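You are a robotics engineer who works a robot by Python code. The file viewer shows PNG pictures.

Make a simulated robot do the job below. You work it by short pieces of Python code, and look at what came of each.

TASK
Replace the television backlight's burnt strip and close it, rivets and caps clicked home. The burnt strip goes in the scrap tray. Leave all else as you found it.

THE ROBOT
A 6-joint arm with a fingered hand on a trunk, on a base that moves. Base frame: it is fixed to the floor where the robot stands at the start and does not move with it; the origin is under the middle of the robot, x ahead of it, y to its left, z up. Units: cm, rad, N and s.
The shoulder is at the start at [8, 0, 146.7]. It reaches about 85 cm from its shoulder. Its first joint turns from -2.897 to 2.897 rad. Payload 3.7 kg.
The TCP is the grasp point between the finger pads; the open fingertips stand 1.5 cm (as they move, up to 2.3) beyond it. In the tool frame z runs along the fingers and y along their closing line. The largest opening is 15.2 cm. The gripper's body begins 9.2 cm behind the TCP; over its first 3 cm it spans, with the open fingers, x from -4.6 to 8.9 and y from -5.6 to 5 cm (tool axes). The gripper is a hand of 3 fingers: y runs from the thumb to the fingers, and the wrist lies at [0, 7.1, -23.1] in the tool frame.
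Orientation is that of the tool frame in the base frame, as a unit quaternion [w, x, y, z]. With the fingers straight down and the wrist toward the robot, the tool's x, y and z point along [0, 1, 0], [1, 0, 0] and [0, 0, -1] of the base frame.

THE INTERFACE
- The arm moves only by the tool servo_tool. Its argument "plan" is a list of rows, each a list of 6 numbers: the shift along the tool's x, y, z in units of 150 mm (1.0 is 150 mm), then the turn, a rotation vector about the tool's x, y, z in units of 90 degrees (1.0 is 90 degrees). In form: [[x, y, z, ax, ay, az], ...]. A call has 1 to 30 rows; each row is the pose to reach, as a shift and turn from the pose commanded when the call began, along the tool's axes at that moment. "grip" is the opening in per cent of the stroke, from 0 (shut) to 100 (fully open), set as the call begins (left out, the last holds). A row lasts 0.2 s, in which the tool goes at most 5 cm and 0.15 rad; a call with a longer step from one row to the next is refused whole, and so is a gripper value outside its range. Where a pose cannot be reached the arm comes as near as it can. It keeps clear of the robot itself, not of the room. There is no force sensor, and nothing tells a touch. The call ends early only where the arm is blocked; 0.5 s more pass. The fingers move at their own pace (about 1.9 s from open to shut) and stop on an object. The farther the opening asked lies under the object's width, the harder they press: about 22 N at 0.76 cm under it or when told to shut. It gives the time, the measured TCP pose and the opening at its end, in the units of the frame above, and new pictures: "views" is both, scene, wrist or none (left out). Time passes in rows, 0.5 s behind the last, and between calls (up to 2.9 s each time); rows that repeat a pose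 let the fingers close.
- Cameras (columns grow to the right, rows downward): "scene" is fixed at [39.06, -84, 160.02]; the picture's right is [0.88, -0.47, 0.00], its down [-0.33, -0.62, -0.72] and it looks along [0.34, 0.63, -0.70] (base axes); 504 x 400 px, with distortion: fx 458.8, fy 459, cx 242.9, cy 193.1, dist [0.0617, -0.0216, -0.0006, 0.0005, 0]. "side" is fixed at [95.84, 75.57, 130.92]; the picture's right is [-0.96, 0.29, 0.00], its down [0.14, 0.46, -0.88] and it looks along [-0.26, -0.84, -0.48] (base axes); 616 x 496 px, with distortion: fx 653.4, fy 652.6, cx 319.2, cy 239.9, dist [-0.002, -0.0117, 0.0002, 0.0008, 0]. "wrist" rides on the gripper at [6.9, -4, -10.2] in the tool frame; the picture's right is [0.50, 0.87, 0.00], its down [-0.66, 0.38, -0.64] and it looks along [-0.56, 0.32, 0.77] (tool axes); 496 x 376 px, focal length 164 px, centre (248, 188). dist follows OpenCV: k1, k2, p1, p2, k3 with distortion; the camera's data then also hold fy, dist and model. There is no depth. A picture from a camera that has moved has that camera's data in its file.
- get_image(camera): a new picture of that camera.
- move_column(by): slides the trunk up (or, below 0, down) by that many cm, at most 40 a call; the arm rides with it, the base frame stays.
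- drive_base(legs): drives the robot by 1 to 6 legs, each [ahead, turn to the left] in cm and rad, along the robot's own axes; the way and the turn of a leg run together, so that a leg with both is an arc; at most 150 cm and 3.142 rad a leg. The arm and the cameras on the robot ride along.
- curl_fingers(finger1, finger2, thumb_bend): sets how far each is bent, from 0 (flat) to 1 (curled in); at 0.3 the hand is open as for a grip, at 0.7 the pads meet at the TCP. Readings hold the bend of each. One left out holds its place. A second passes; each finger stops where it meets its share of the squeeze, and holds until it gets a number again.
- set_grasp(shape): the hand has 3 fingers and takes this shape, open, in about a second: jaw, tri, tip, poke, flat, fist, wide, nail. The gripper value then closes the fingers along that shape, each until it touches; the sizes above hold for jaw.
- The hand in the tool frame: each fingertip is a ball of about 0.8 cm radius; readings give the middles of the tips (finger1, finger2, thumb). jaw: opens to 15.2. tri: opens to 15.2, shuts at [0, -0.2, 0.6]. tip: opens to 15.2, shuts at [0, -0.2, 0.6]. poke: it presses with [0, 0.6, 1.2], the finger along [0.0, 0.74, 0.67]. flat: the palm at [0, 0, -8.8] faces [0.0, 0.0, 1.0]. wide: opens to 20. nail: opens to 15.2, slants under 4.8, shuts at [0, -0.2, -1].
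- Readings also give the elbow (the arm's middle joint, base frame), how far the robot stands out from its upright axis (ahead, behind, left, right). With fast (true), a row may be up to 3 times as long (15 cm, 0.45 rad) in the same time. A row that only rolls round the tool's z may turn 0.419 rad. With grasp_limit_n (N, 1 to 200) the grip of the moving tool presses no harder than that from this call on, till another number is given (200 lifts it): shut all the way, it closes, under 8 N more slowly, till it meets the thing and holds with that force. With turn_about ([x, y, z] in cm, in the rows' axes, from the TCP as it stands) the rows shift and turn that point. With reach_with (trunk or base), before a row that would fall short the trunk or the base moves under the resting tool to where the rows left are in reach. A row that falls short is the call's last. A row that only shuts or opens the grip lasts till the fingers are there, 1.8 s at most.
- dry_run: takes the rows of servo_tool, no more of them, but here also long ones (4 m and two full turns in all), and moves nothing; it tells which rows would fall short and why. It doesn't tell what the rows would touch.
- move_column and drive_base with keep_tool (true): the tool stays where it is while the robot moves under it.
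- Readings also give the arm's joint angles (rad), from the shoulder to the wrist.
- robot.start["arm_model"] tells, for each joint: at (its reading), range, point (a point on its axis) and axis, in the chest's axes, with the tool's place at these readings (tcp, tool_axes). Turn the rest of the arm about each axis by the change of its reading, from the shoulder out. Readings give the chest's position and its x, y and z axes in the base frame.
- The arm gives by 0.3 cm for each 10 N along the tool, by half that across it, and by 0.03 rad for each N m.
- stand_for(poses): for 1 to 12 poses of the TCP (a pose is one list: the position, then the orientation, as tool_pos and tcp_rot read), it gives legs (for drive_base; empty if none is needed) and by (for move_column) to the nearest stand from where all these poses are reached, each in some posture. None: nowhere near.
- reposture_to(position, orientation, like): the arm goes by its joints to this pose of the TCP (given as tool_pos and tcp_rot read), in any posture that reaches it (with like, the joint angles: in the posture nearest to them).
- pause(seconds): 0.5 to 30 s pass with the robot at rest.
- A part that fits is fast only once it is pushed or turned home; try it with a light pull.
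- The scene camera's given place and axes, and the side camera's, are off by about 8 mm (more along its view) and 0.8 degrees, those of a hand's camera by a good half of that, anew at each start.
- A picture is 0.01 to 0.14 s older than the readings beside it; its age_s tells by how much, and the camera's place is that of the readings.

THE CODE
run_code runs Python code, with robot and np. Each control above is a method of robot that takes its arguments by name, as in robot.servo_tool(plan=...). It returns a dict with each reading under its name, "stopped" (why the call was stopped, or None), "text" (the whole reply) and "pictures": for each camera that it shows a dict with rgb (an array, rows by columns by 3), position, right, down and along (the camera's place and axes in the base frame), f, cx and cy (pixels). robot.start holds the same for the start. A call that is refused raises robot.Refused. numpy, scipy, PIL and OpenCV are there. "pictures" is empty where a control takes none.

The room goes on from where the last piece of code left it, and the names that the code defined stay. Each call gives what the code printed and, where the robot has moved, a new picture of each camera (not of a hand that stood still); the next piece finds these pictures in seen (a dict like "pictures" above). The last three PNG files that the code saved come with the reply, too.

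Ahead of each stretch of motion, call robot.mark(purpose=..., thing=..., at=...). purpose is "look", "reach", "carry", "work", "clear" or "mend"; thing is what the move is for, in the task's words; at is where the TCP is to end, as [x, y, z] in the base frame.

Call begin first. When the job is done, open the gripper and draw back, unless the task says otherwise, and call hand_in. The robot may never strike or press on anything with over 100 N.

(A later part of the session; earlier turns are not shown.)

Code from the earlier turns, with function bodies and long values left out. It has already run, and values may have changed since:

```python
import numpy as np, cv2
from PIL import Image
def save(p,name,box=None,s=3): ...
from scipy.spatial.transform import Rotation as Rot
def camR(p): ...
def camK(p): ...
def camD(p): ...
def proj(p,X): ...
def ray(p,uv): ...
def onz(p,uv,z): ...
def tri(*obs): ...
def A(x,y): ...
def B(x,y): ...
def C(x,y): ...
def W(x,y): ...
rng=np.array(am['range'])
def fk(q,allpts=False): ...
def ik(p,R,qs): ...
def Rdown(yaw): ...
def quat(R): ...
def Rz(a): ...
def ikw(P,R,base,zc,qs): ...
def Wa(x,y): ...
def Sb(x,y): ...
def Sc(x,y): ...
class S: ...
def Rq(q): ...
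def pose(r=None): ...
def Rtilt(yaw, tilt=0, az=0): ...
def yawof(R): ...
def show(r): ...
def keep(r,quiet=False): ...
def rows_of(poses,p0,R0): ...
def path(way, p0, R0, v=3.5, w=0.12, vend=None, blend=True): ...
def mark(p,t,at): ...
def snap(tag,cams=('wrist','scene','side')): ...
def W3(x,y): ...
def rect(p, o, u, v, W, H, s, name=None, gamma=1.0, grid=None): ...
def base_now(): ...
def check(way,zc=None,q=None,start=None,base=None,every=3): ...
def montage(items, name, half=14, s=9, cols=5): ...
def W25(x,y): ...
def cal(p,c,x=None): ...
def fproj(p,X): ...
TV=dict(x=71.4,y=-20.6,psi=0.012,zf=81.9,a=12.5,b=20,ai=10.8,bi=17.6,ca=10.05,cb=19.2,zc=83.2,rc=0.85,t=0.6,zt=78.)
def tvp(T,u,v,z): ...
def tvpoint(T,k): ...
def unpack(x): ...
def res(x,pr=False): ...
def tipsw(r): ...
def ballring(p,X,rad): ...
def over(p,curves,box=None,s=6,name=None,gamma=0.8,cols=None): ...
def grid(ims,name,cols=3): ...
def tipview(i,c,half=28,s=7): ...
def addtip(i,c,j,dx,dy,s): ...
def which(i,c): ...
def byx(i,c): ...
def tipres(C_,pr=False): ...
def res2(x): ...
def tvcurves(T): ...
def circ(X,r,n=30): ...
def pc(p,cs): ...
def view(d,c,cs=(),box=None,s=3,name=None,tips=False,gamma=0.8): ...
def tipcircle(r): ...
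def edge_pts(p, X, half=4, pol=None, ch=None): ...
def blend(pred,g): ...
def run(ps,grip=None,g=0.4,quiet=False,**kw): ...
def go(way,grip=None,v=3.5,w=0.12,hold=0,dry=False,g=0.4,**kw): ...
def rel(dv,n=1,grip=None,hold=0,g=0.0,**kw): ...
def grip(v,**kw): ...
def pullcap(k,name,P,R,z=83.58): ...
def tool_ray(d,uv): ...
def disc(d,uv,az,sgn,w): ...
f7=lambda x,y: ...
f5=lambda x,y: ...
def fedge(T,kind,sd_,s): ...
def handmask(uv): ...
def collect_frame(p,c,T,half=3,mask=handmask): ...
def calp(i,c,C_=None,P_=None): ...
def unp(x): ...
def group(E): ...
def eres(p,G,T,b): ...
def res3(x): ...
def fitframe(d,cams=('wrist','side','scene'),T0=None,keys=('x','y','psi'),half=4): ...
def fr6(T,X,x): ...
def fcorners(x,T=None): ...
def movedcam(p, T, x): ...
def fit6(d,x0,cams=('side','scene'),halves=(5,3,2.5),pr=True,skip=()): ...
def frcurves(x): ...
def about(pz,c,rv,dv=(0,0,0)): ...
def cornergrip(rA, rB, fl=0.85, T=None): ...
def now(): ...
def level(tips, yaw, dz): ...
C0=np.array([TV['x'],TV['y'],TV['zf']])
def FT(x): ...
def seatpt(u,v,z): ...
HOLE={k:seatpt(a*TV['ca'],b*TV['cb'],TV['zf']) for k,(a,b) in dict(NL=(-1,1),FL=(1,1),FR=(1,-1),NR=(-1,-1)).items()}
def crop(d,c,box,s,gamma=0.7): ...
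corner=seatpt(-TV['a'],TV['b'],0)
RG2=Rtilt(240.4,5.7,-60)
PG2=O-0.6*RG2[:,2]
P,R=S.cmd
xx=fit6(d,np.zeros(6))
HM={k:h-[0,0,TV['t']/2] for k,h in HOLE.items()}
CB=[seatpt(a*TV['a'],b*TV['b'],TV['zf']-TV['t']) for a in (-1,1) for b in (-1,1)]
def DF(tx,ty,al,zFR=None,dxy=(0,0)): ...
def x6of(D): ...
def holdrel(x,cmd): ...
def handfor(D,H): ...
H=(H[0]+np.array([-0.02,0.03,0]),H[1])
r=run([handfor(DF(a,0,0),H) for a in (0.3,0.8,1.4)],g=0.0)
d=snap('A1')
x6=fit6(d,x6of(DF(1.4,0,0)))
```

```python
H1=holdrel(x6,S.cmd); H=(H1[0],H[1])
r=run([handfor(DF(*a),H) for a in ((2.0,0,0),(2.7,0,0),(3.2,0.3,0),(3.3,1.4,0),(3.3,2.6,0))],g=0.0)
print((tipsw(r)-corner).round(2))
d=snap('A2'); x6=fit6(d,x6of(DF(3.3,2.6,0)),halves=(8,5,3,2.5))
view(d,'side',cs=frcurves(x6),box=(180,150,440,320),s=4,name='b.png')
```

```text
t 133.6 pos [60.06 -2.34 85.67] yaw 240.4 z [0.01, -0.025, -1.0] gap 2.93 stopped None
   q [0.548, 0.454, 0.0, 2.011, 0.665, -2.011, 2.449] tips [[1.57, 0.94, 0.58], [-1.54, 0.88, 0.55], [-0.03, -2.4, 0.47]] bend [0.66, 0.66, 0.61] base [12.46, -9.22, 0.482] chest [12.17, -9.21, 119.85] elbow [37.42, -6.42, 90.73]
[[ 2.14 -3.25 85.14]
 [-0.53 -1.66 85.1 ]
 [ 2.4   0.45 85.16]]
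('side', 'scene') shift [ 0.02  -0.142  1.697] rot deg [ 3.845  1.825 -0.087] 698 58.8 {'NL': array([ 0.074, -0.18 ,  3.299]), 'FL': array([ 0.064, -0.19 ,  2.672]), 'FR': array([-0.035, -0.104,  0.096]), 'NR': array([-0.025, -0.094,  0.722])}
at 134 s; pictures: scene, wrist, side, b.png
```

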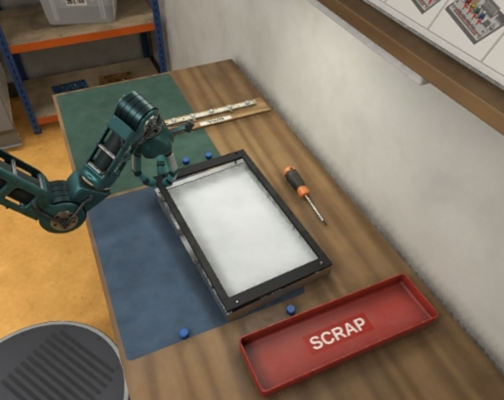

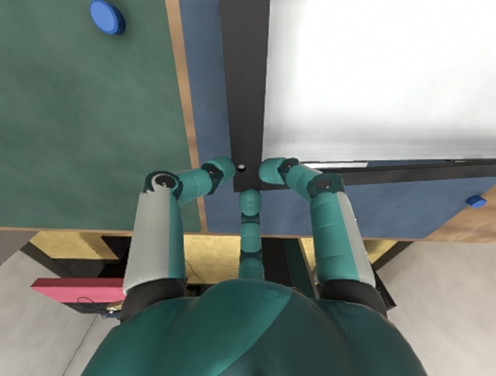

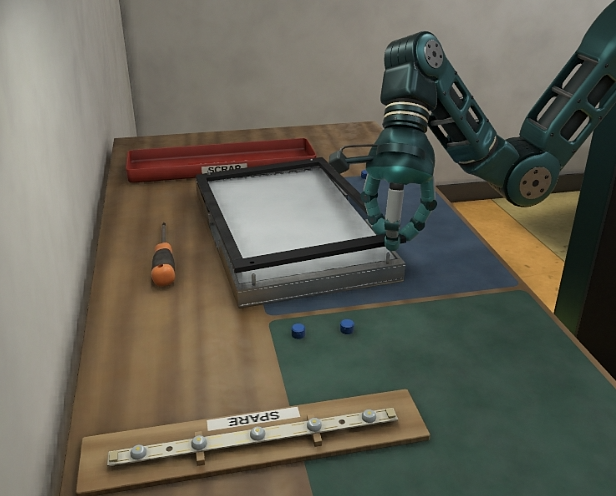

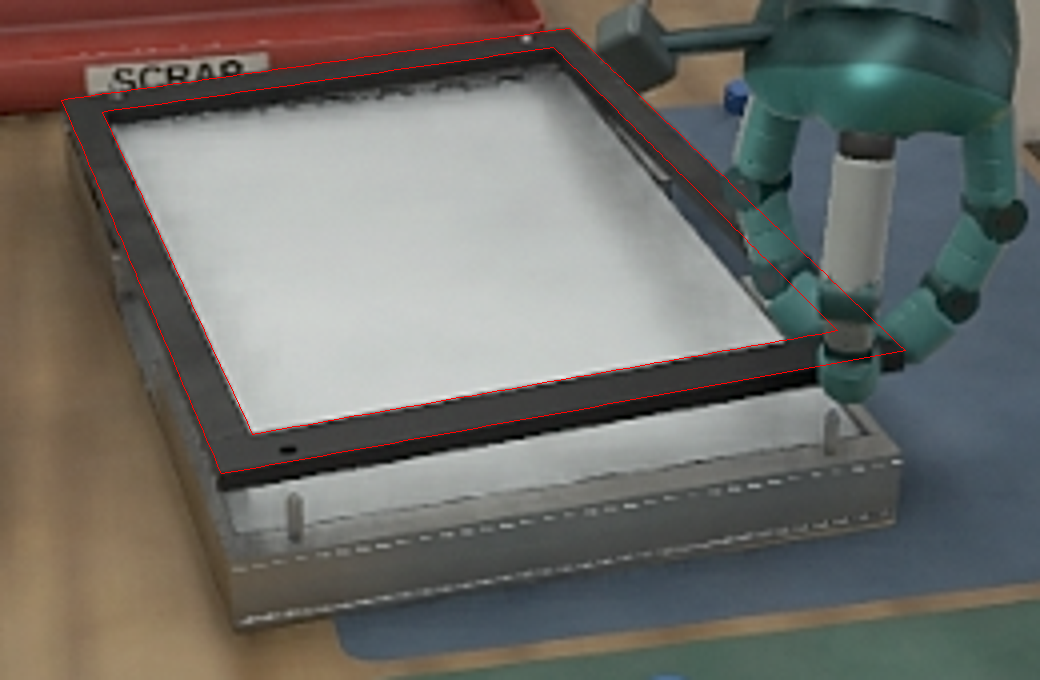

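```python
H=(H[0]+np.array([0.03,0.11,0]),H[1])
r=run([handfor(DF(*a),H) for a in ((3.1,3.3,0),(2.9,4.6,0),(2.8,6.0,0))],g=0.0)
print((tipsw(r)-corner).round(2))
d=snap('A3'); x6=fit6(d,x6of(DF(3.3,5.2,0)),halves=(10,6,3,2.5))
view(d,'side',cs=frcurves(x6),box=(180,140,440,320),s=4,name='b.png')
view(d,'wrist',box=(260,100,496,240),s=5,name='a.png')
view(d,'scene',box=(135,140,345,325),s=5,name='c.png',gamma=0.7)
```

```text
t 134.5 pos [60.21 -2.13 85.76] yaw 240.3 z [0.01, -0.025, -1.0] gap 2.93 stopped None
   q [0.546, 0.457, 0.0, 2.005, 0.663, -2.009, 2.447] tips [[1.57, 0.94, 0.58], [-1.54, 0.88, 0.55], [-0.03, -2.4, 0.47]] bend [0.66, 0.66, 0.61] base [12.46, -9.22, 0.482] chest [12.16, -9.17, 119.85] elbow [37.45, -6.71, 90.8]
time_s: 134.5
tool_pos: [60.21, -2.13, 85.76]
tcp_rot: [0.011, 0.967, -0.256, 0.008]
finger_gap: 2.93
shape: jaw
bend: [0.66, 0.66, 0.61]
fingertips: [[1.57, 0.94, 0.58], [-1.54, 0.88, 0.55], [-0.03, -2.4, 0.47]]
joint angles: [0.546, 0.457, 0.0, 2.005, 0.663, -2.009, 2.447]
elbow: [37.45, -6.71, 90.8]
out of reach, approached as far as the arm can: row 2 (row 2: joint 5 at its end (1 is at the shoulder); short by 0.7 cm and 0.035 rad)
joints allow a turn about the tool's z of: [0.698, 0.0]
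trunk travel left (down, up): [-55.9, 28.1]
robot x, y, heading: [12.46, -9.22, 0.482]
stands out: [55.8, 26.8, 30.4, 30.4]
chest position: [12.16, -9.17, 119.85]
chest axes: [[0.8852, 0.4652, -0.0002], [-0.4652, 0.8852, -0.0003], [0.0, 0.0003, 1.0]]
[[ 2.29 -3.04 85.23]
 [-0.38 -1.45 85.19]
 [ 2.55  0.66 85.25]]
('side', 'scene') shift [ 0.105 -0.103  1.734] rot deg [ 3.914  1.895 -0.312] 687 54.6 {'NL': array([ 0.236, -0.104,  3.371]), 'FL': array([ 0.226, -0.19 ,  2.718]), 'FR': array([-0.026, -0.102,  0.098]), 'NR': array([-0.016, -0.015,  0.751])}
at 135 s; pictures: scene, wrist, side, b.png, a.png, c.png
```

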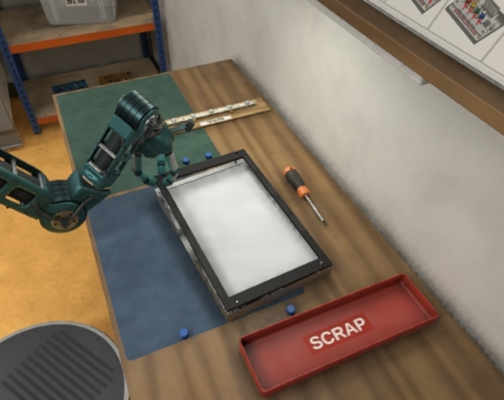

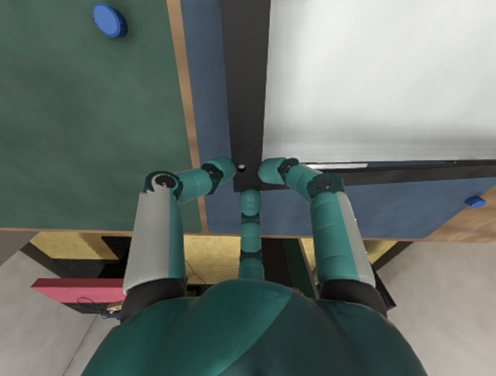

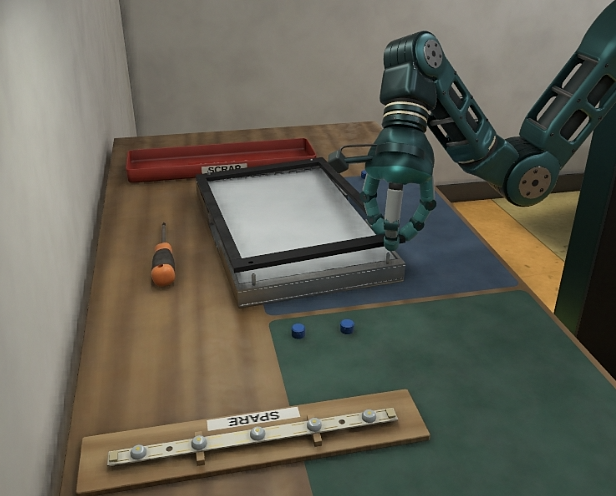

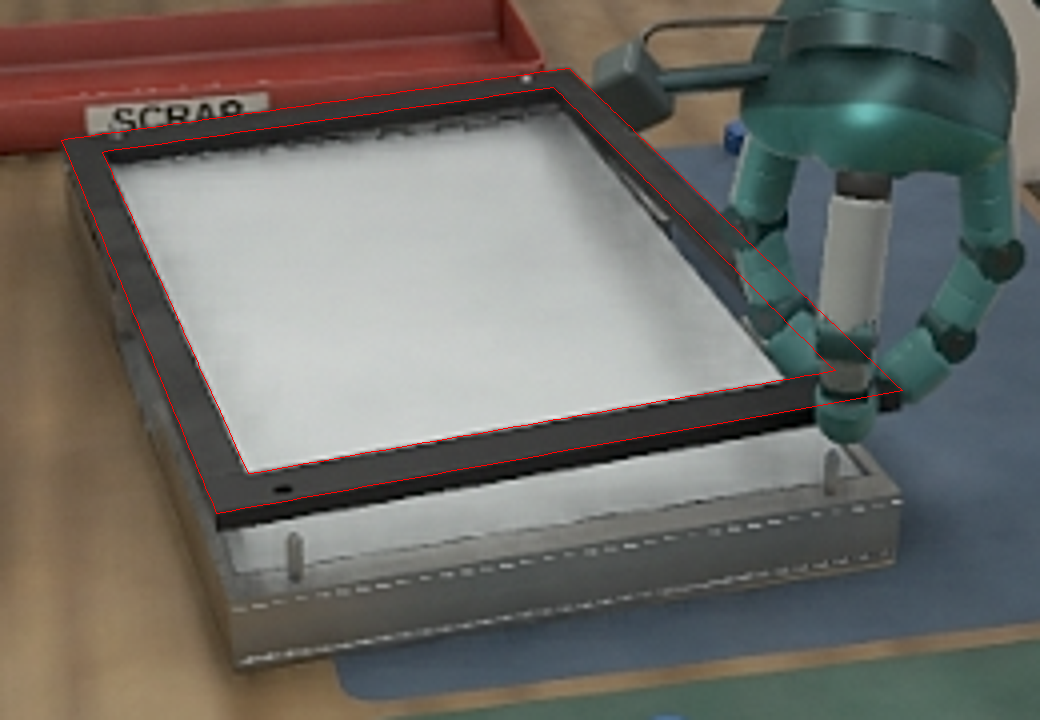

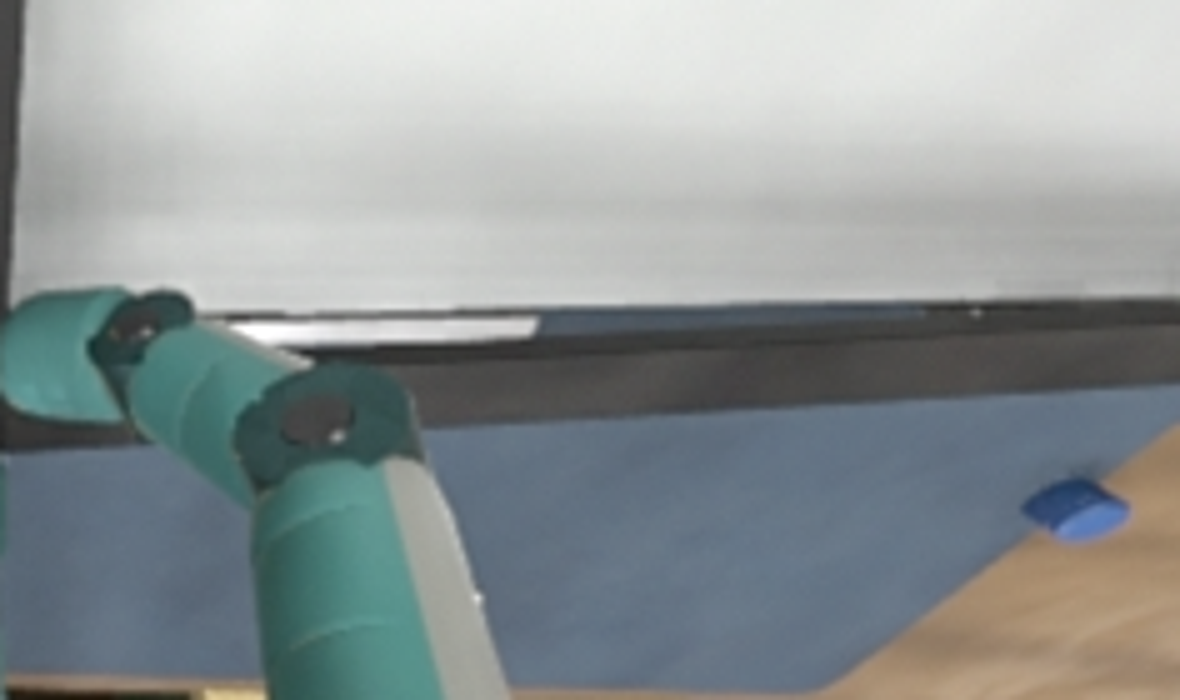

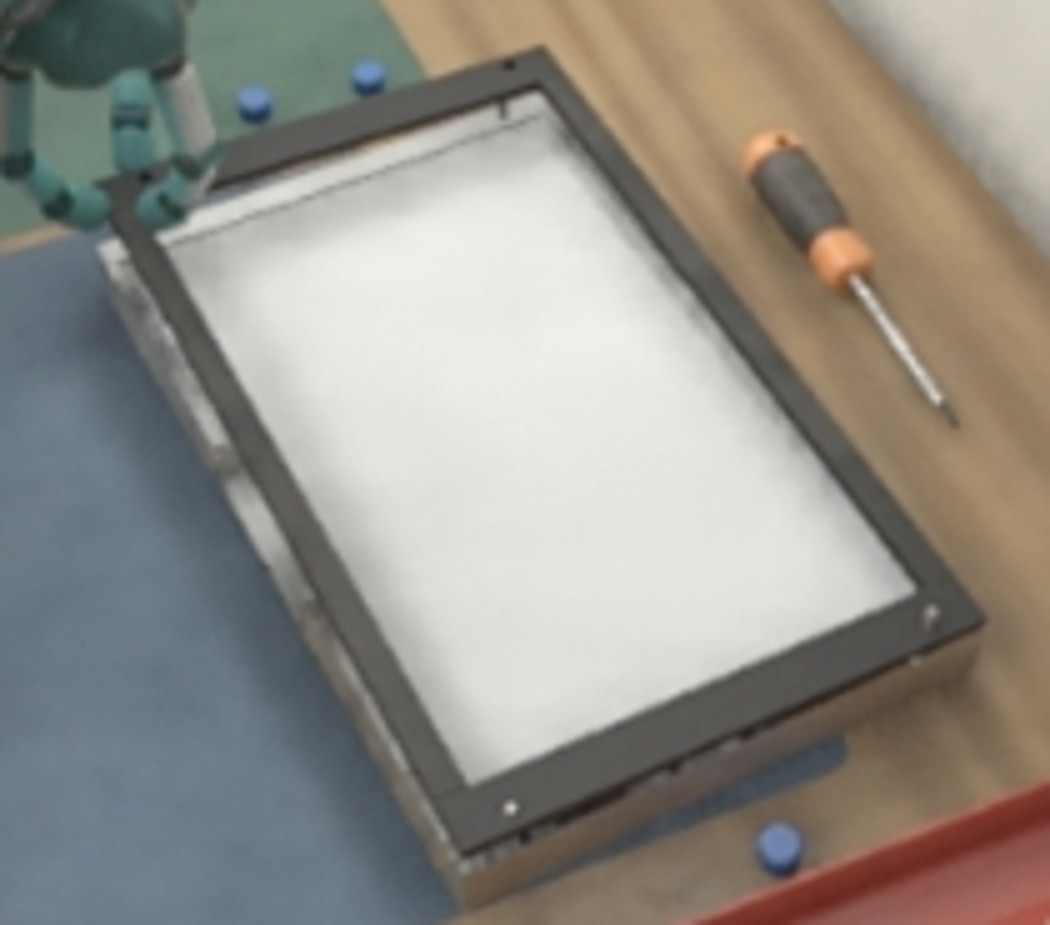

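```python
print(rng if 'rng' in globals() else '')
print(base_now())
q=np.array(S.r['joint angles'] if 'joint angles' in S.r else S.r['joint_angles'])
Pt,Rt=handfor(DF(2.8,6.0,1.5),H)
b,zc=base_now()
for dz in (0,2,4,6,8,10):
    print(dz,ikw(Pt,Rt,b,zc+dz,q))
print(S.cmd)
```

```text
[[-2.862  2.862]
 [-1.152  2.164]
 [ 0.     0.   ]
 [ 0.035  2.566]
 [-2.862  2.862]
 [-2.007  0.96 ]
 [-3.002  3.002]]
((12.16, -9.17, np.float64(0.482)), 119.85)
0 (array([ 0.546,  0.473,  0.   ,  1.958,  0.675, -2.007,  2.449]), np.float64(2.2740798022479787))
2 (array([ 0.547,  0.451,  0.   ,  1.948,  0.663, -2.007,  2.422]), np.float64(0.9797701230435638))
4 (array([ 0.548,  0.426,  0.   ,  1.931,  0.652, -1.994,  2.39 ]), np.float64(3.494953984913698e-14))
6 (array([ 0.548,  0.392,  0.   ,  1.899,  0.635, -1.941,  2.347]), np.float64(5.0585849095585965e-14))
8 (array([ 0.548,  0.361,  0.   ,  1.862,  0.621, -1.886,  2.305]), np.float64(4.9512492296340605e-14))
10 (array([ 0.548,  0.334,  0.   ,  1.821,  0.609, -1.83 ,  2.264]), np.float64(1.4516973140466864e-13))
(array([60.21, -2.13, 85.76]), array([[ 0.869, -0.495,  0.01 ],
       [-0.495, -0.869, -0.025],
       [ 0.021,  0.017, -1.   ]]))
at 135 s; pictures: none, as the robot has not moved
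```

```python
r=keep(robot.move_column(by=7,keep_tool=True)); S.cmd=pose()
d=snap('A4'); x6=fit6(d,x6)
print((tipsw(r)-corner).round(2))
r=run([handfor(DF(*a),H) for a in ((3.1,3.3,0),(2.9,4.6,0),(2.8,6.0,0))],g=0.0)
print((tipsw(r)-corner).round(2))
d=snap('A5'); x6=fit6(d,x6of(DF(3.4,5.0,0)),halves=(10,6,3,2.5))
view(d,'side',cs=frcurves(x6),box=(180,140,440,320),s=4,name='b.png')
view(d,'scene',cs=frcurves(x6),box=(135,140,345,325),s=5,name='c.png',gamma=0.7)
```

```text
t 136.3 pos [60.24 -2.31 85.62] yaw 240.4 z [0.005, -0.028, -1.0] gap 2.93 stopped None
   q [0.545, 0.333, 0.0, 1.892, 0.611, -1.819, 2.299] tips [[1.57, 0.94, 0.58], [-1.54, 0.88, 0.55], [-0.03, -2.4, 0.47]] bend [0.66, 0.66, 0.61] base [12.46, -9.22, 0.482] chest [12.22, -9.23, 126.82] elbow [33.44, -6.54, 95.66]
('side', 'scene') shift [ 0.081 -0.11   1.664] rot deg [ 3.678  1.918 -0.258] 691 52.3 {'NL': array([ 0.193, -0.115,  3.227]), 'FL': array([ 0.182, -0.184,  2.565]), 'FR': array([-0.031, -0.105,  0.102]), 'NR': array([-0.021, -0.037,  0.763])}
[[ 2.32 -3.22 85.09]
 [-0.36 -1.63 85.06]
 [ 2.57  0.48 85.1 ]]
t 137.4 pos [60.41 -2.17 86.92] yaw 240.4 z [-0.061, -0.042, -0.997] gap 2.94 stopped None
   q [0.531, 0.396, 0.0, 1.848, 0.602, -1.887, 2.351] tips [[1.63, 0.9, 0.45], [-1.54, 0.88, 0.55], [0.02, -2.29, 0.45]] bend [0.65, 0.66, 0.61] base [12.45, -9.23, 0.482] chest [12.16, -9.34, 126.79] elbow [35.66, -6.16, 96.94]
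[[ 2.53 -3.08 86.48]
 [-0.22 -1.49 86.48]
 [ 2.7   0.49 86.32]]
('side', 'scene') shift [ 0.138 -0.131  2.288] rot deg [ 5.426  2.044 -0.371] 689 51.4 {'NL': array([ 0.3  , -0.169,  4.453]), 'FL': array([ 0.288, -0.265,  3.75 ]), 'FR': array([-0.025, -0.093,  0.122]), 'NR': array([-0.013,  0.003,  0.826])}
at 137 s; pictures: scene, wrist, side, b.png, c.png
```

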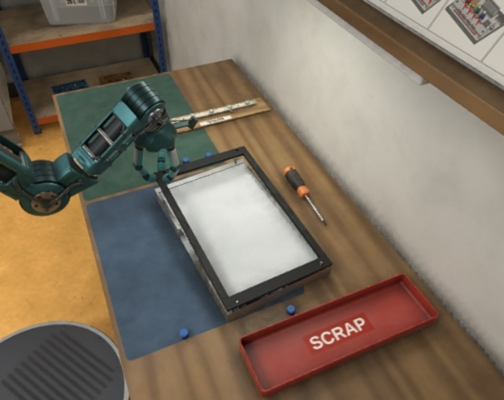

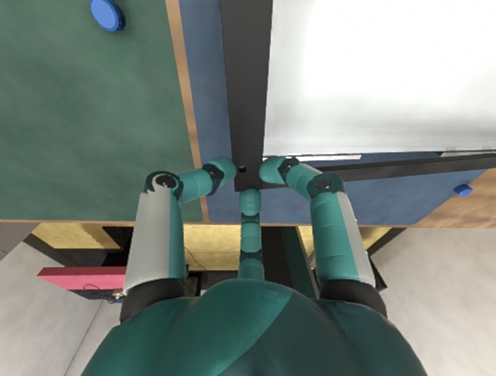

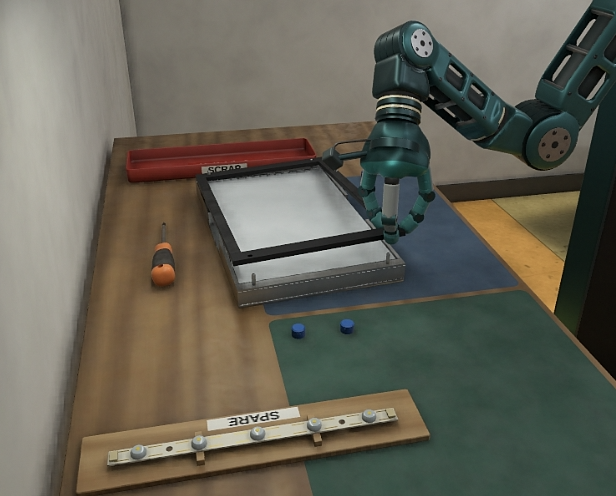

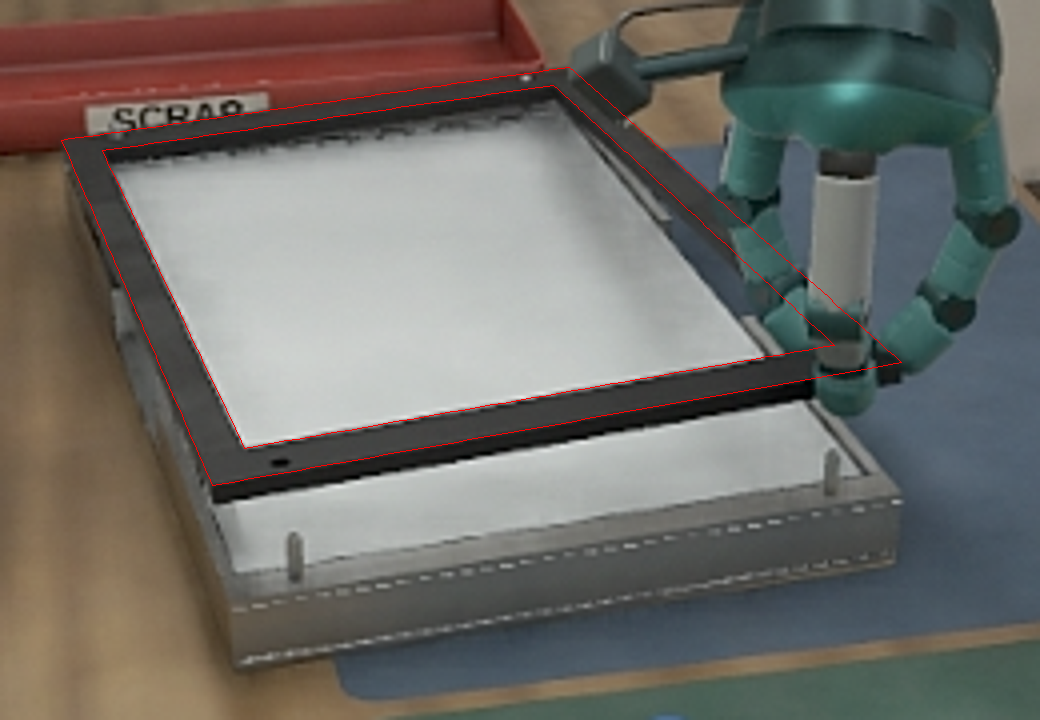

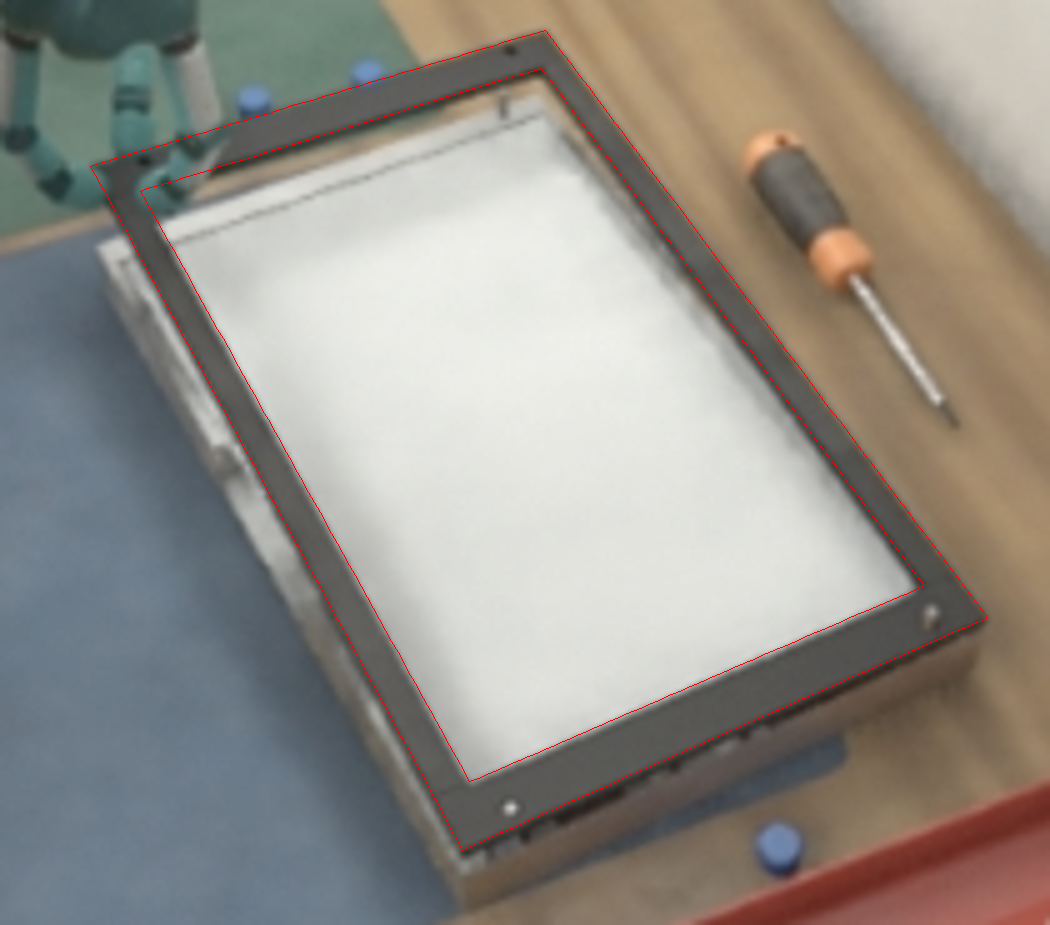

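```python
gc=tipsw(S.r).mean(0)
diag=np.array([22.5,-38.0,0]); diag/=np.linalg.norm(diag)
# sign: roll that raises NR and lowers FL
rvu=diag if np.cross(diag,HM['NR']-gc)[2]>0 else -diag
p1=about(S.cmd,gc,rvu*np.radians(0.3),(-0.22,0.0,-0.05))
p2=about(S.cmd,gc,rvu*np.radians(1.5),(-0.22,0.0,-0.1))
r=run([p1,p2],g=0.0)
print((tipsw(r)-corner).round(2))
d=snap('A6'); x6=fit6(d,x6,halves=(12,8,5,3,2.5))
view(d,'side',cs=frcurves(x6),box=(180,140,440,320),s=4,name='b.png')
```

```text
t 138.4 pos [60.41 -2.13 86.91] yaw 240.4 z [-0.077, -0.05, -0.996] gap 2.94 stopped None
   q [0.525, 0.407, 0.0, 1.836, 0.593, -1.899, 2.358] tips [[1.65, 0.89, 0.68], [-1.54, 0.88, 0.55], [0.02, -2.29, 0.45]] bend [0.65, 0.66, 0.61] base [12.46, -9.22, 0.482] chest [12.3, -9.25, 126.86] elbow [36.04, -6.31, 97.04]
[[ 2.52 -3.05 86.24]
 [-0.23 -1.46 86.5 ]
 [ 2.69  0.52 86.27]]
('side', 'scene') shift [ 0.132 -0.126  2.242] rot deg [ 5.276  2.053 -0.325] 688 53.6 {'NL': array([ 0.278, -0.167,  4.359]), 'FL': array([ 0.266, -0.247,  3.653]), 'FR': array([-0.014, -0.086,  0.125]), 'NR': array([-0.002, -0.005,  0.831])}
at 138 s; pictures: scene, wrist, side, b.png
```

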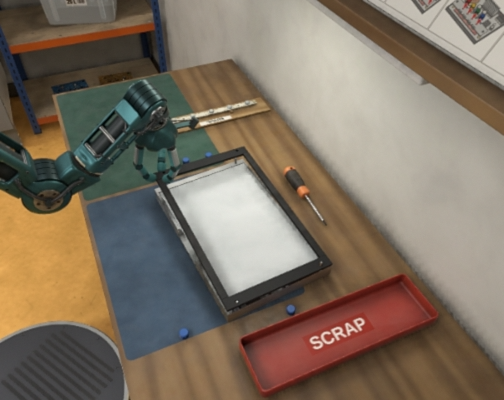

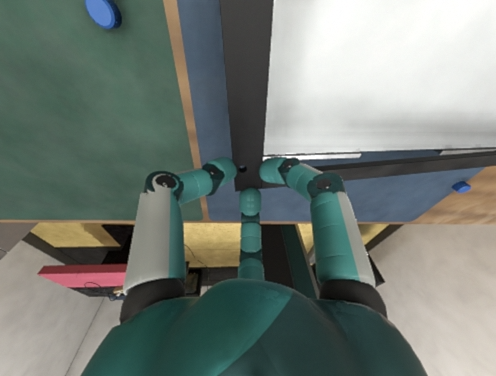

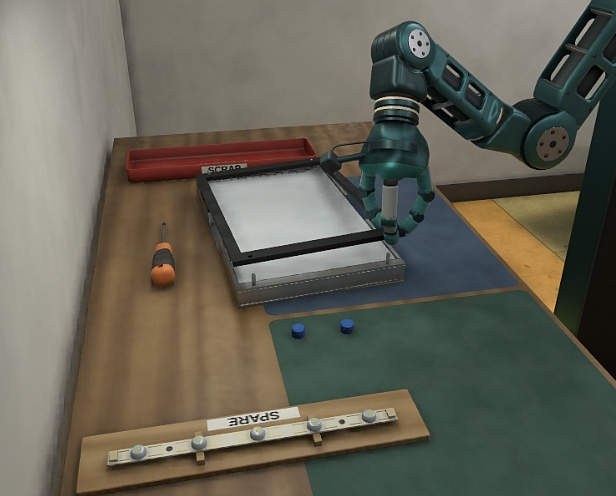

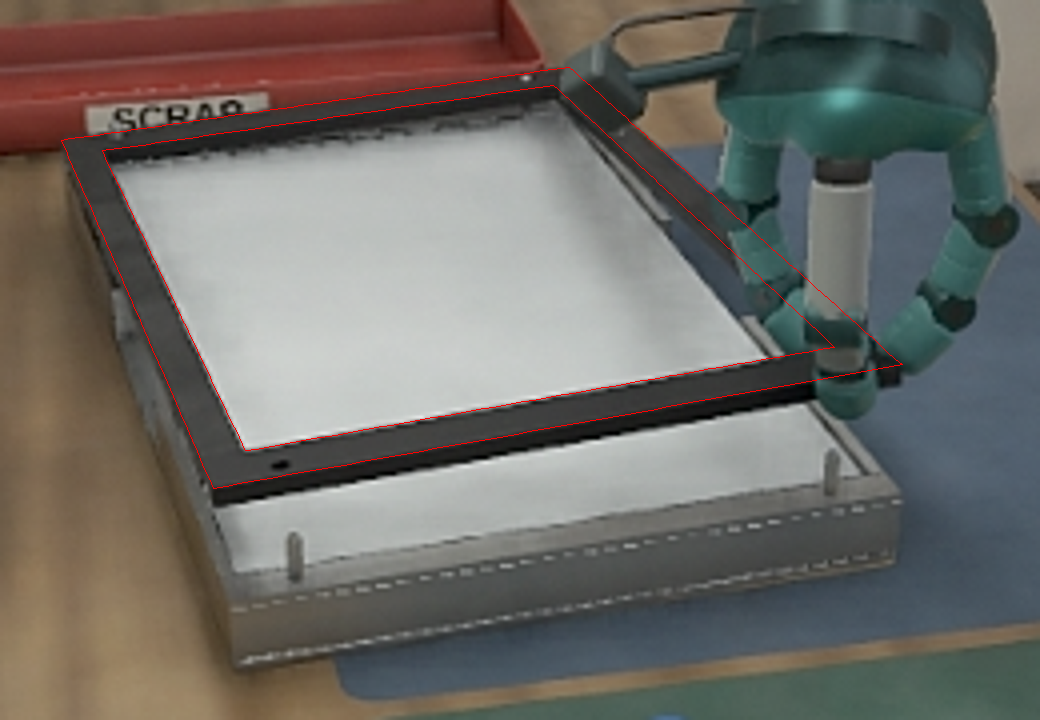

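```python
print(S.cmd[0], S.cmd[1][:,2])
r=rel((-0.2,0.03,0),n=1)
print(S.cmd[0],(tipsw(r)-corner).round(2))
d=snap('A7'); x6=fit6(d,x6,halves=(12,8,5,3,2.5))
```

```text
[60.262 -2.072 86.76 ] [-0.077 -0.051 -0.996]
t 139.1 pos [60.02 -2.09 86.94] yaw 240.6 z [-0.076, -0.046, -0.996] gap 2.74 stopped None
   q [0.524, 0.401, 0.0, 1.845, 0.595, -1.901, 2.36] tips [[1.45, 0.89, 0.48], [-1.22, 0.7, 0.41], [0.03, -1.71, 0.34]] bend [0.66, 0.68, 0.62] base [12.46, -9.22, 0.482] chest [12.32, -9.23, 126.86] elbow [35.81, -6.0, 97.03]
[60.062 -2.042 86.76 ] [[ 1.98 -2.9  86.47]
 [-0.24 -1.42 86.64]
 [ 2.03  0.07 86.47]]
('side', 'scene') shift [ 0.056 -0.099  2.238] rot deg [ 5.247  2.091 -0.163] 684 50.1 {'NL': array([ 0.148, -0.167,  4.352]), 'FL': array([ 0.136, -0.191,  3.635]), 'FR': array([-0.037, -0.031,  0.124]), 'NR': array([-0.024, -0.007,  0.841])}
at 139 s; pictures: scene, wrist, side
```

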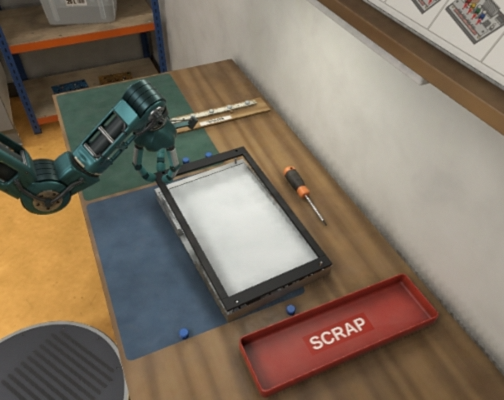

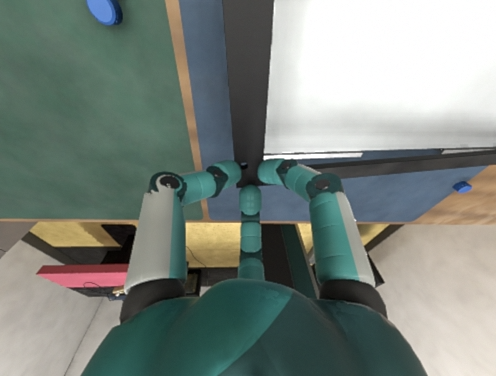

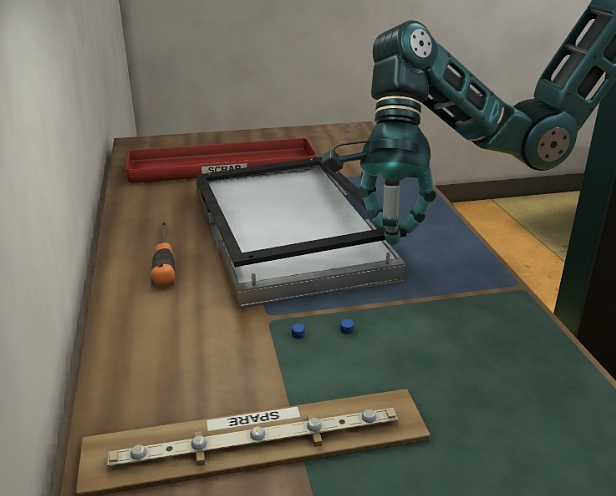

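```python
L=[S.pics[-3],S.pics[-2],S.pics[-1]]
Image.fromarray(np.hstack([crop(d_,'wrist',(195,140,305,230),5) for d_ in L])).save('a.png')
Image.fromarray(np.hstack([crop(d_,'side',(355,200,425,270),7) for d_ in L])).save('b.png')
Image.fromarray(np.hstack([crop(d_,'scene',(132,155,187,205),9) for d_ in L])).save('c.png')
for d_ in L:
    xx=fit6(d_,x6,pr=False); Rf,tf=FT(xx); print(d_['tag'],((tipsw(d_['r'])-tf)@Rf-corner).round(2).tolist())
```

```text
A5 [[2.24, -2.9, 82.22], [-0.52, -1.34, 81.98], [2.4, 0.64, 81.73]]
A6 [[2.26, -2.89, 82.07], [-0.51, -1.29, 82.08], [2.41, 0.68, 81.78]]
A7 [[1.83, -2.72, 82.27], [-0.4, -1.23, 82.23], [1.88, 0.24, 82.0]]
at 139 s; pictures: a.png, b.png, c.png
```

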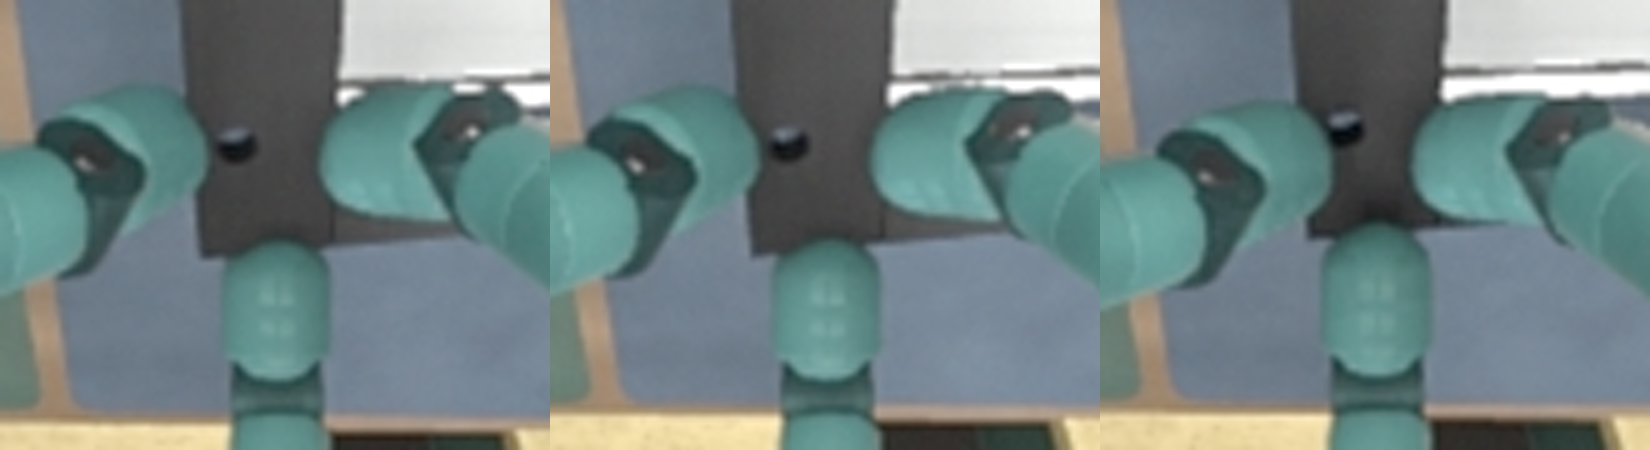

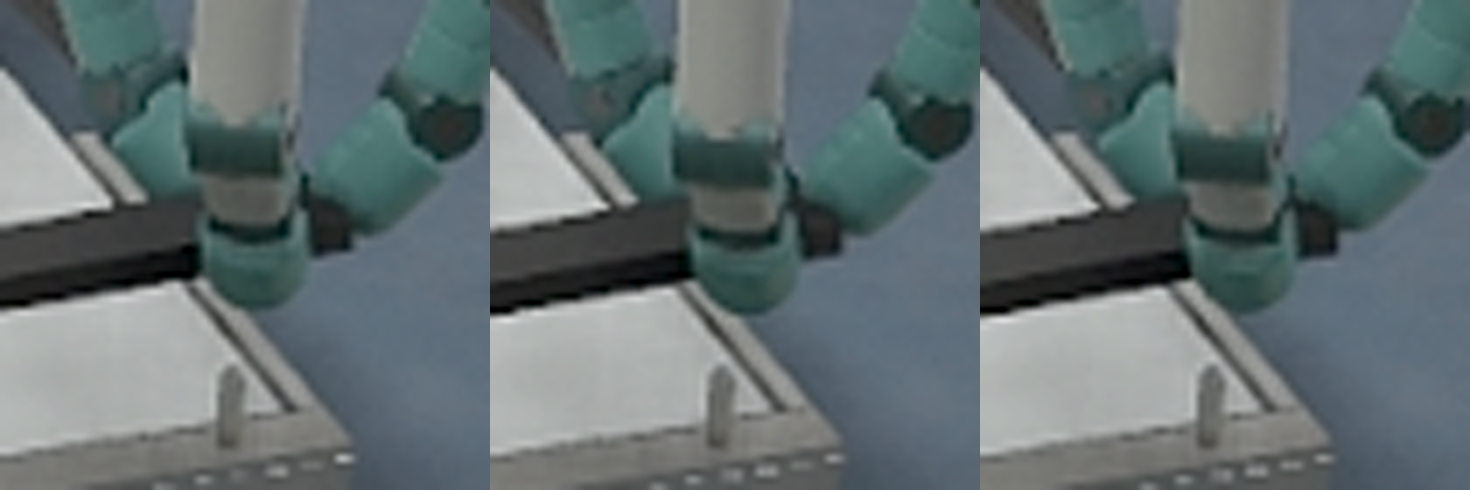

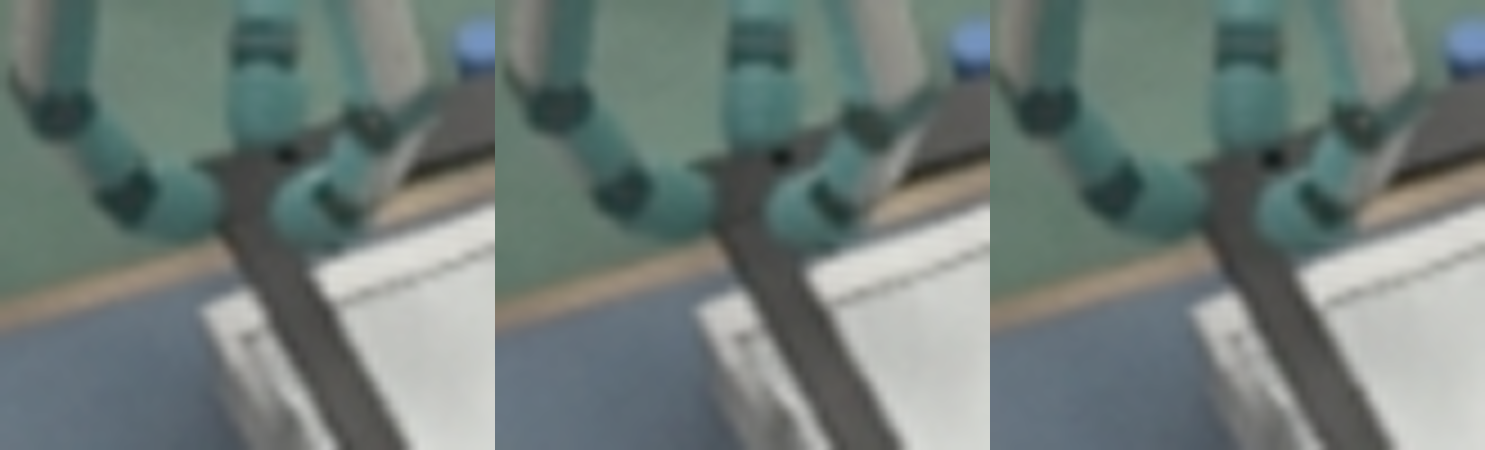

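```python
Rf,tf=FT(x6)
gc=tipsw(S.r).mean(0)+(S.cmd[0]-np.array(S.r['tool_pos']))
gs=Rf.T@(gc-tf)   # grip centre in the seated frame
Pc,Rc=S.cmd; off=Rc.T@(gc-Pc)
Hrot=Rf.T@Rc
ps=[]
for a in ((4.0,2.0,0),(2.6,1.9,0),(1.6,1.3,0),(0.7,0.6,0),(0.0,0.0,0)):
    D=DF(*a); g=D[0]@gs+D[1]; Rr=D[0]@Hrot
    ps.append((g-Rr@off,Rr))
print([p[0].round(2) for p in ps])
mark('mend','frame',ps[-1][0])
r=run(ps,g=0.0)
d=snap('reseat4'); x6=fit6(d,np.zeros(6),halves=(8,5,3,2.5))
print((tipsw(r)-corner).round(2))
```

```text
[array([60.03, -1.99, 85.92]), array([59.99, -1.92, 84.94]), array([59.95, -1.88, 84.02]), array([59.91, -1.85, 83.12]), array([59.9 , -1.84, 82.39])]
t 140.5 pos [59.95 -1.73 82.92] yaw 240.2 z [-0.043, -0.139, -0.989] gap 2.73 stopped None
   q [0.463, 0.33, 0.0, 1.806, 0.469, -1.782, 2.281] tips [[1.45, 0.89, 0.48], [-1.22, 0.7, 0.41], [-0.01, -1.73, 0.16]] bend [0.66, 0.68, 0.62] base [12.46, -9.22, 0.482] chest [12.13, -9.21, 126.92] elbow [33.61, -5.32, 95.72]
('side', 'scene') shift [-0.09  -0.011  0.004] rot deg [ 0.008 -0.001  0.025] 674 28.6 {'NL': array([-0.098, -0.015,  0.007]), 'FL': array([-0.098, -0.007,  0.007]), 'FR': array([-0.082, -0.007,  0.001]), 'NR': array([-0.081, -0.015,  0.001])}
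[[ 1.93 -2.58 82.62]
 [-0.3  -1.09 82.58]
 [ 1.96  0.44 82.52]]
at 140 s; pictures: scene, wrist, side
```

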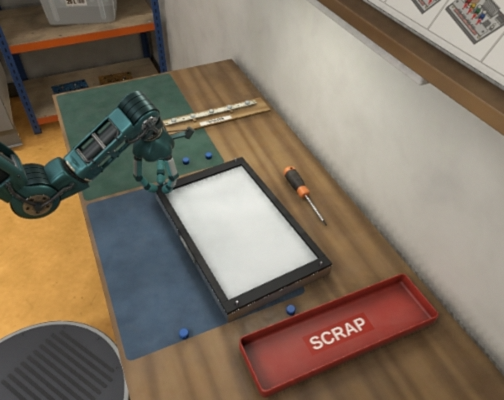

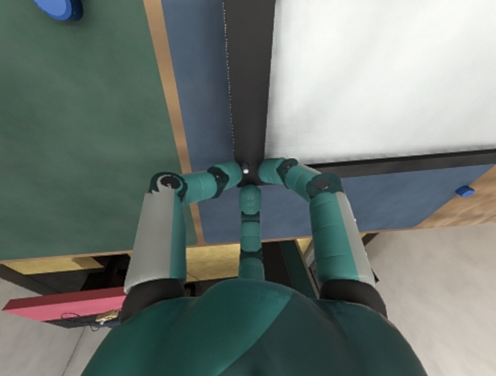

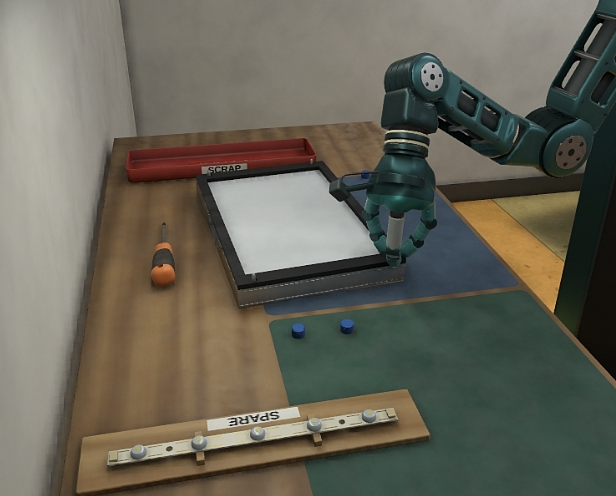

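```python
mark('mend','frame',S.cmd[0]+[0,0,1.0])
r=rel((0,0,1.0),n=1)
for i in (24,25,26,27,28,29,30,31,32,33,34,35,37,38,40,41,42):
    r_=S.pics[i]['r']; print(i,S.pics[i]['tag'],r_['tool_pos'],r_['finger_gap'],r_['fingertips'],r_['bend'])
def cropat(d_,c,X,hw,hh,s,tips=True):
    p=cal(d_[c],c); u=fproj(p,np.array([X]))[0]; x0=int(u[0]-hw); y0=int(u[1]-hh)
    im=crop(d_,c,(x0,y0,x0+2*hw,y0+2*hh),s).copy()
    if tips:
        for t in tipsw(d_['r']):
            uu=fproj(p,np.array([t,t+0.8*np.array(p['right'])])); cc=(uu[0]-[x0,y0]+0.5)*s-0.5
            cv2.circle(im,(int(cc[0]),int(cc[1])),int(np.linalg.norm(uu[1]-uu[0])*s),(255,0,0),1)
    return im
Image.fromarray(np.hstack([cropat(S.pics[i],'side',np.array(S.pics[i]['r']['tool_pos'])+[0,0,2],45,40,5) for i in (33,34,35)])).save('a.png')
Image.fromarray(np.hstack([cropat(S.pics[i],'side',np.array(S.pics[i]['r']['tool_pos'])+[0,0,2],45,40,5) for i in (40,41,42)])).save('b.png')
Image.fromarray(np.hstack([cropat(S.pics[i],'side',np.array(S.pics[i]['r']['tool_pos'])+[0,0,2],45,40,5) for i in (-3,-2,-1)])).save('c.png')
```

```text
t 141.1 pos [59.98 -1.84 83.4 ] yaw 240.4 z [-0.046, -0.134, -0.99] gap 2.72 stopped None
   q [0.463, 0.337, 0.0, 1.822, 0.475, -1.803, 2.293] tips [[1.47, 0.94, 0.62], [-1.22, 0.7, 0.41], [-0.01, -1.73, 0.16]] bend [0.65, 0.68, 0.62] base [12.46, -9.22, 0.482] chest [12.21, -9.45, 126.78] elbow [33.88, -4.97, 95.93]
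24 aboveNR [61.64, -39.8, 86.34] 3.37 [[1.98, 1.13, -1.1], [-1.89, 1.16, -1.06], [0.0, -2.85, -0.78]] [0.69, 0.69, 0.51]
25 atNR [61.65, -39.83, 82.25] 3.31 [[2.25, 1.16, -1.03], [-2.27, 1.17, -1.05], [0.04, -2.54, -1.02]] [0.67, 0.66, 0.53]
26 gripNR [61.48, -39.78, 82.36] 1.43 [[1.39, 0.68, -0.93], [-1.28, 0.79, -1.01], [0.03, -1.51, -1.02]] [0.72, 0.72, 0.58]
27 NRdown [61.6, -39.86, 82.32] 1.48 [[1.31, 0.79, -1.07], [-1.28, 0.79, -1.01], [0.09, -1.54, -1.11]] [0.72, 0.72, 0.59]
28 NRpull1 [61.53, -39.84, 82.45] 1.25 [[1.12, 0.77, -0.98], [-1.34, 0.74, -0.94], [0.0, -1.31, -1.09]] [0.73, 0.72, 0.59]
29 NRpull2 [61.64, -39.97, 83.21] 1.23 [[1.12, 0.77, -0.98], [-1.34, 0.74, -0.94], [0.0, -1.31, -1.09]] [0.73, 0.72, 0.59]
30 parkNR [50.39, -38.88, 78.67] 1.24 [[1.12, 0.77, -0.98], [-1.34, 0.74, -0.94], [0.0, -1.31, -1.09]] [0.73, 0.72, 0.59]
31 relNR [50.4, -38.89, 78.69] 3.26 [[2.24, 1.23, -1.03], [-2.15, 1.15, -1.01], [-0.03, -2.5, -1.05]] [0.67, 0.67, 0.52]
32 aboveBar [59.13, -20.72, 83.98] 4.2 [[2.45, 1.52, -0.94], [-2.62, 1.45, -1.04], [0.0, -2.97, -0.97]] [0.64, 0.63, 0.49]
33 atBar [59.13, -20.71, 81.61] 4.2 [[2.45, 1.52, -0.94], [-2.62, 1.45, -1.04], [0.0, -2.97, -0.97]] [0.64, 0.63, 0.49]
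34 gripBar [59.12, -20.71, 81.64] 1.64 [[0.77, 0.56, -0.98], [-1.47, 0.81, -0.87], [-0.08, -2.1, -0.96]] [0.74, 0.71, 0.55]
35 liftBar1 [59.03, -20.7, 82.62] 0.02 [[-0.41, -0.19, -1.79], [-0.95, 0.49, -0.57], [0.03, -1.12, -0.77]] [0.82, 0.73, 0.62]
37 gripBar2 [58.83, -20.71, 81.89] 1.56 [[1.13, 0.59, 0.78], [-1.2, 0.71, 0.58], [0.01, -2.15, 0.62]] [0.67, 0.67, 0.63]
38 liftBar2 [59.15, -20.53, 82.94] 1.5 [[0.46, 0.26, 0.41], [-0.61, 0.28, 0.3], [0.03, -1.82, 0.52]] [0.72, 0.72, 0.64]
40 gripBar3 [59.33, -20.63, 82.31] 2.19 [[2.38, 1.34, 0.59], [-2.37, 1.43, 0.61], [-0.04, -1.44, 0.66]] [0.6, 0.6, 0.68]
41 liftBar3 [59.45, -20.66, 83.09] 2.19 [[2.38, 1.34, 0.59], [-2.34, 1.4, 0.64], [-0.01, -1.47, 0.73]] [0.6, 0.6, 0.68]
42 pitch1 [59.33, -20.66, 83.24] 2.22 [[2.38, 1.34, 0.59], [-2.34, 1.4, 0.64], [0.06, -1.44, 0.69]] [0.6, 0.6, 0.68]
at 141 s; pictures: scene, wrist, side, a.png, b.png, c.png
```

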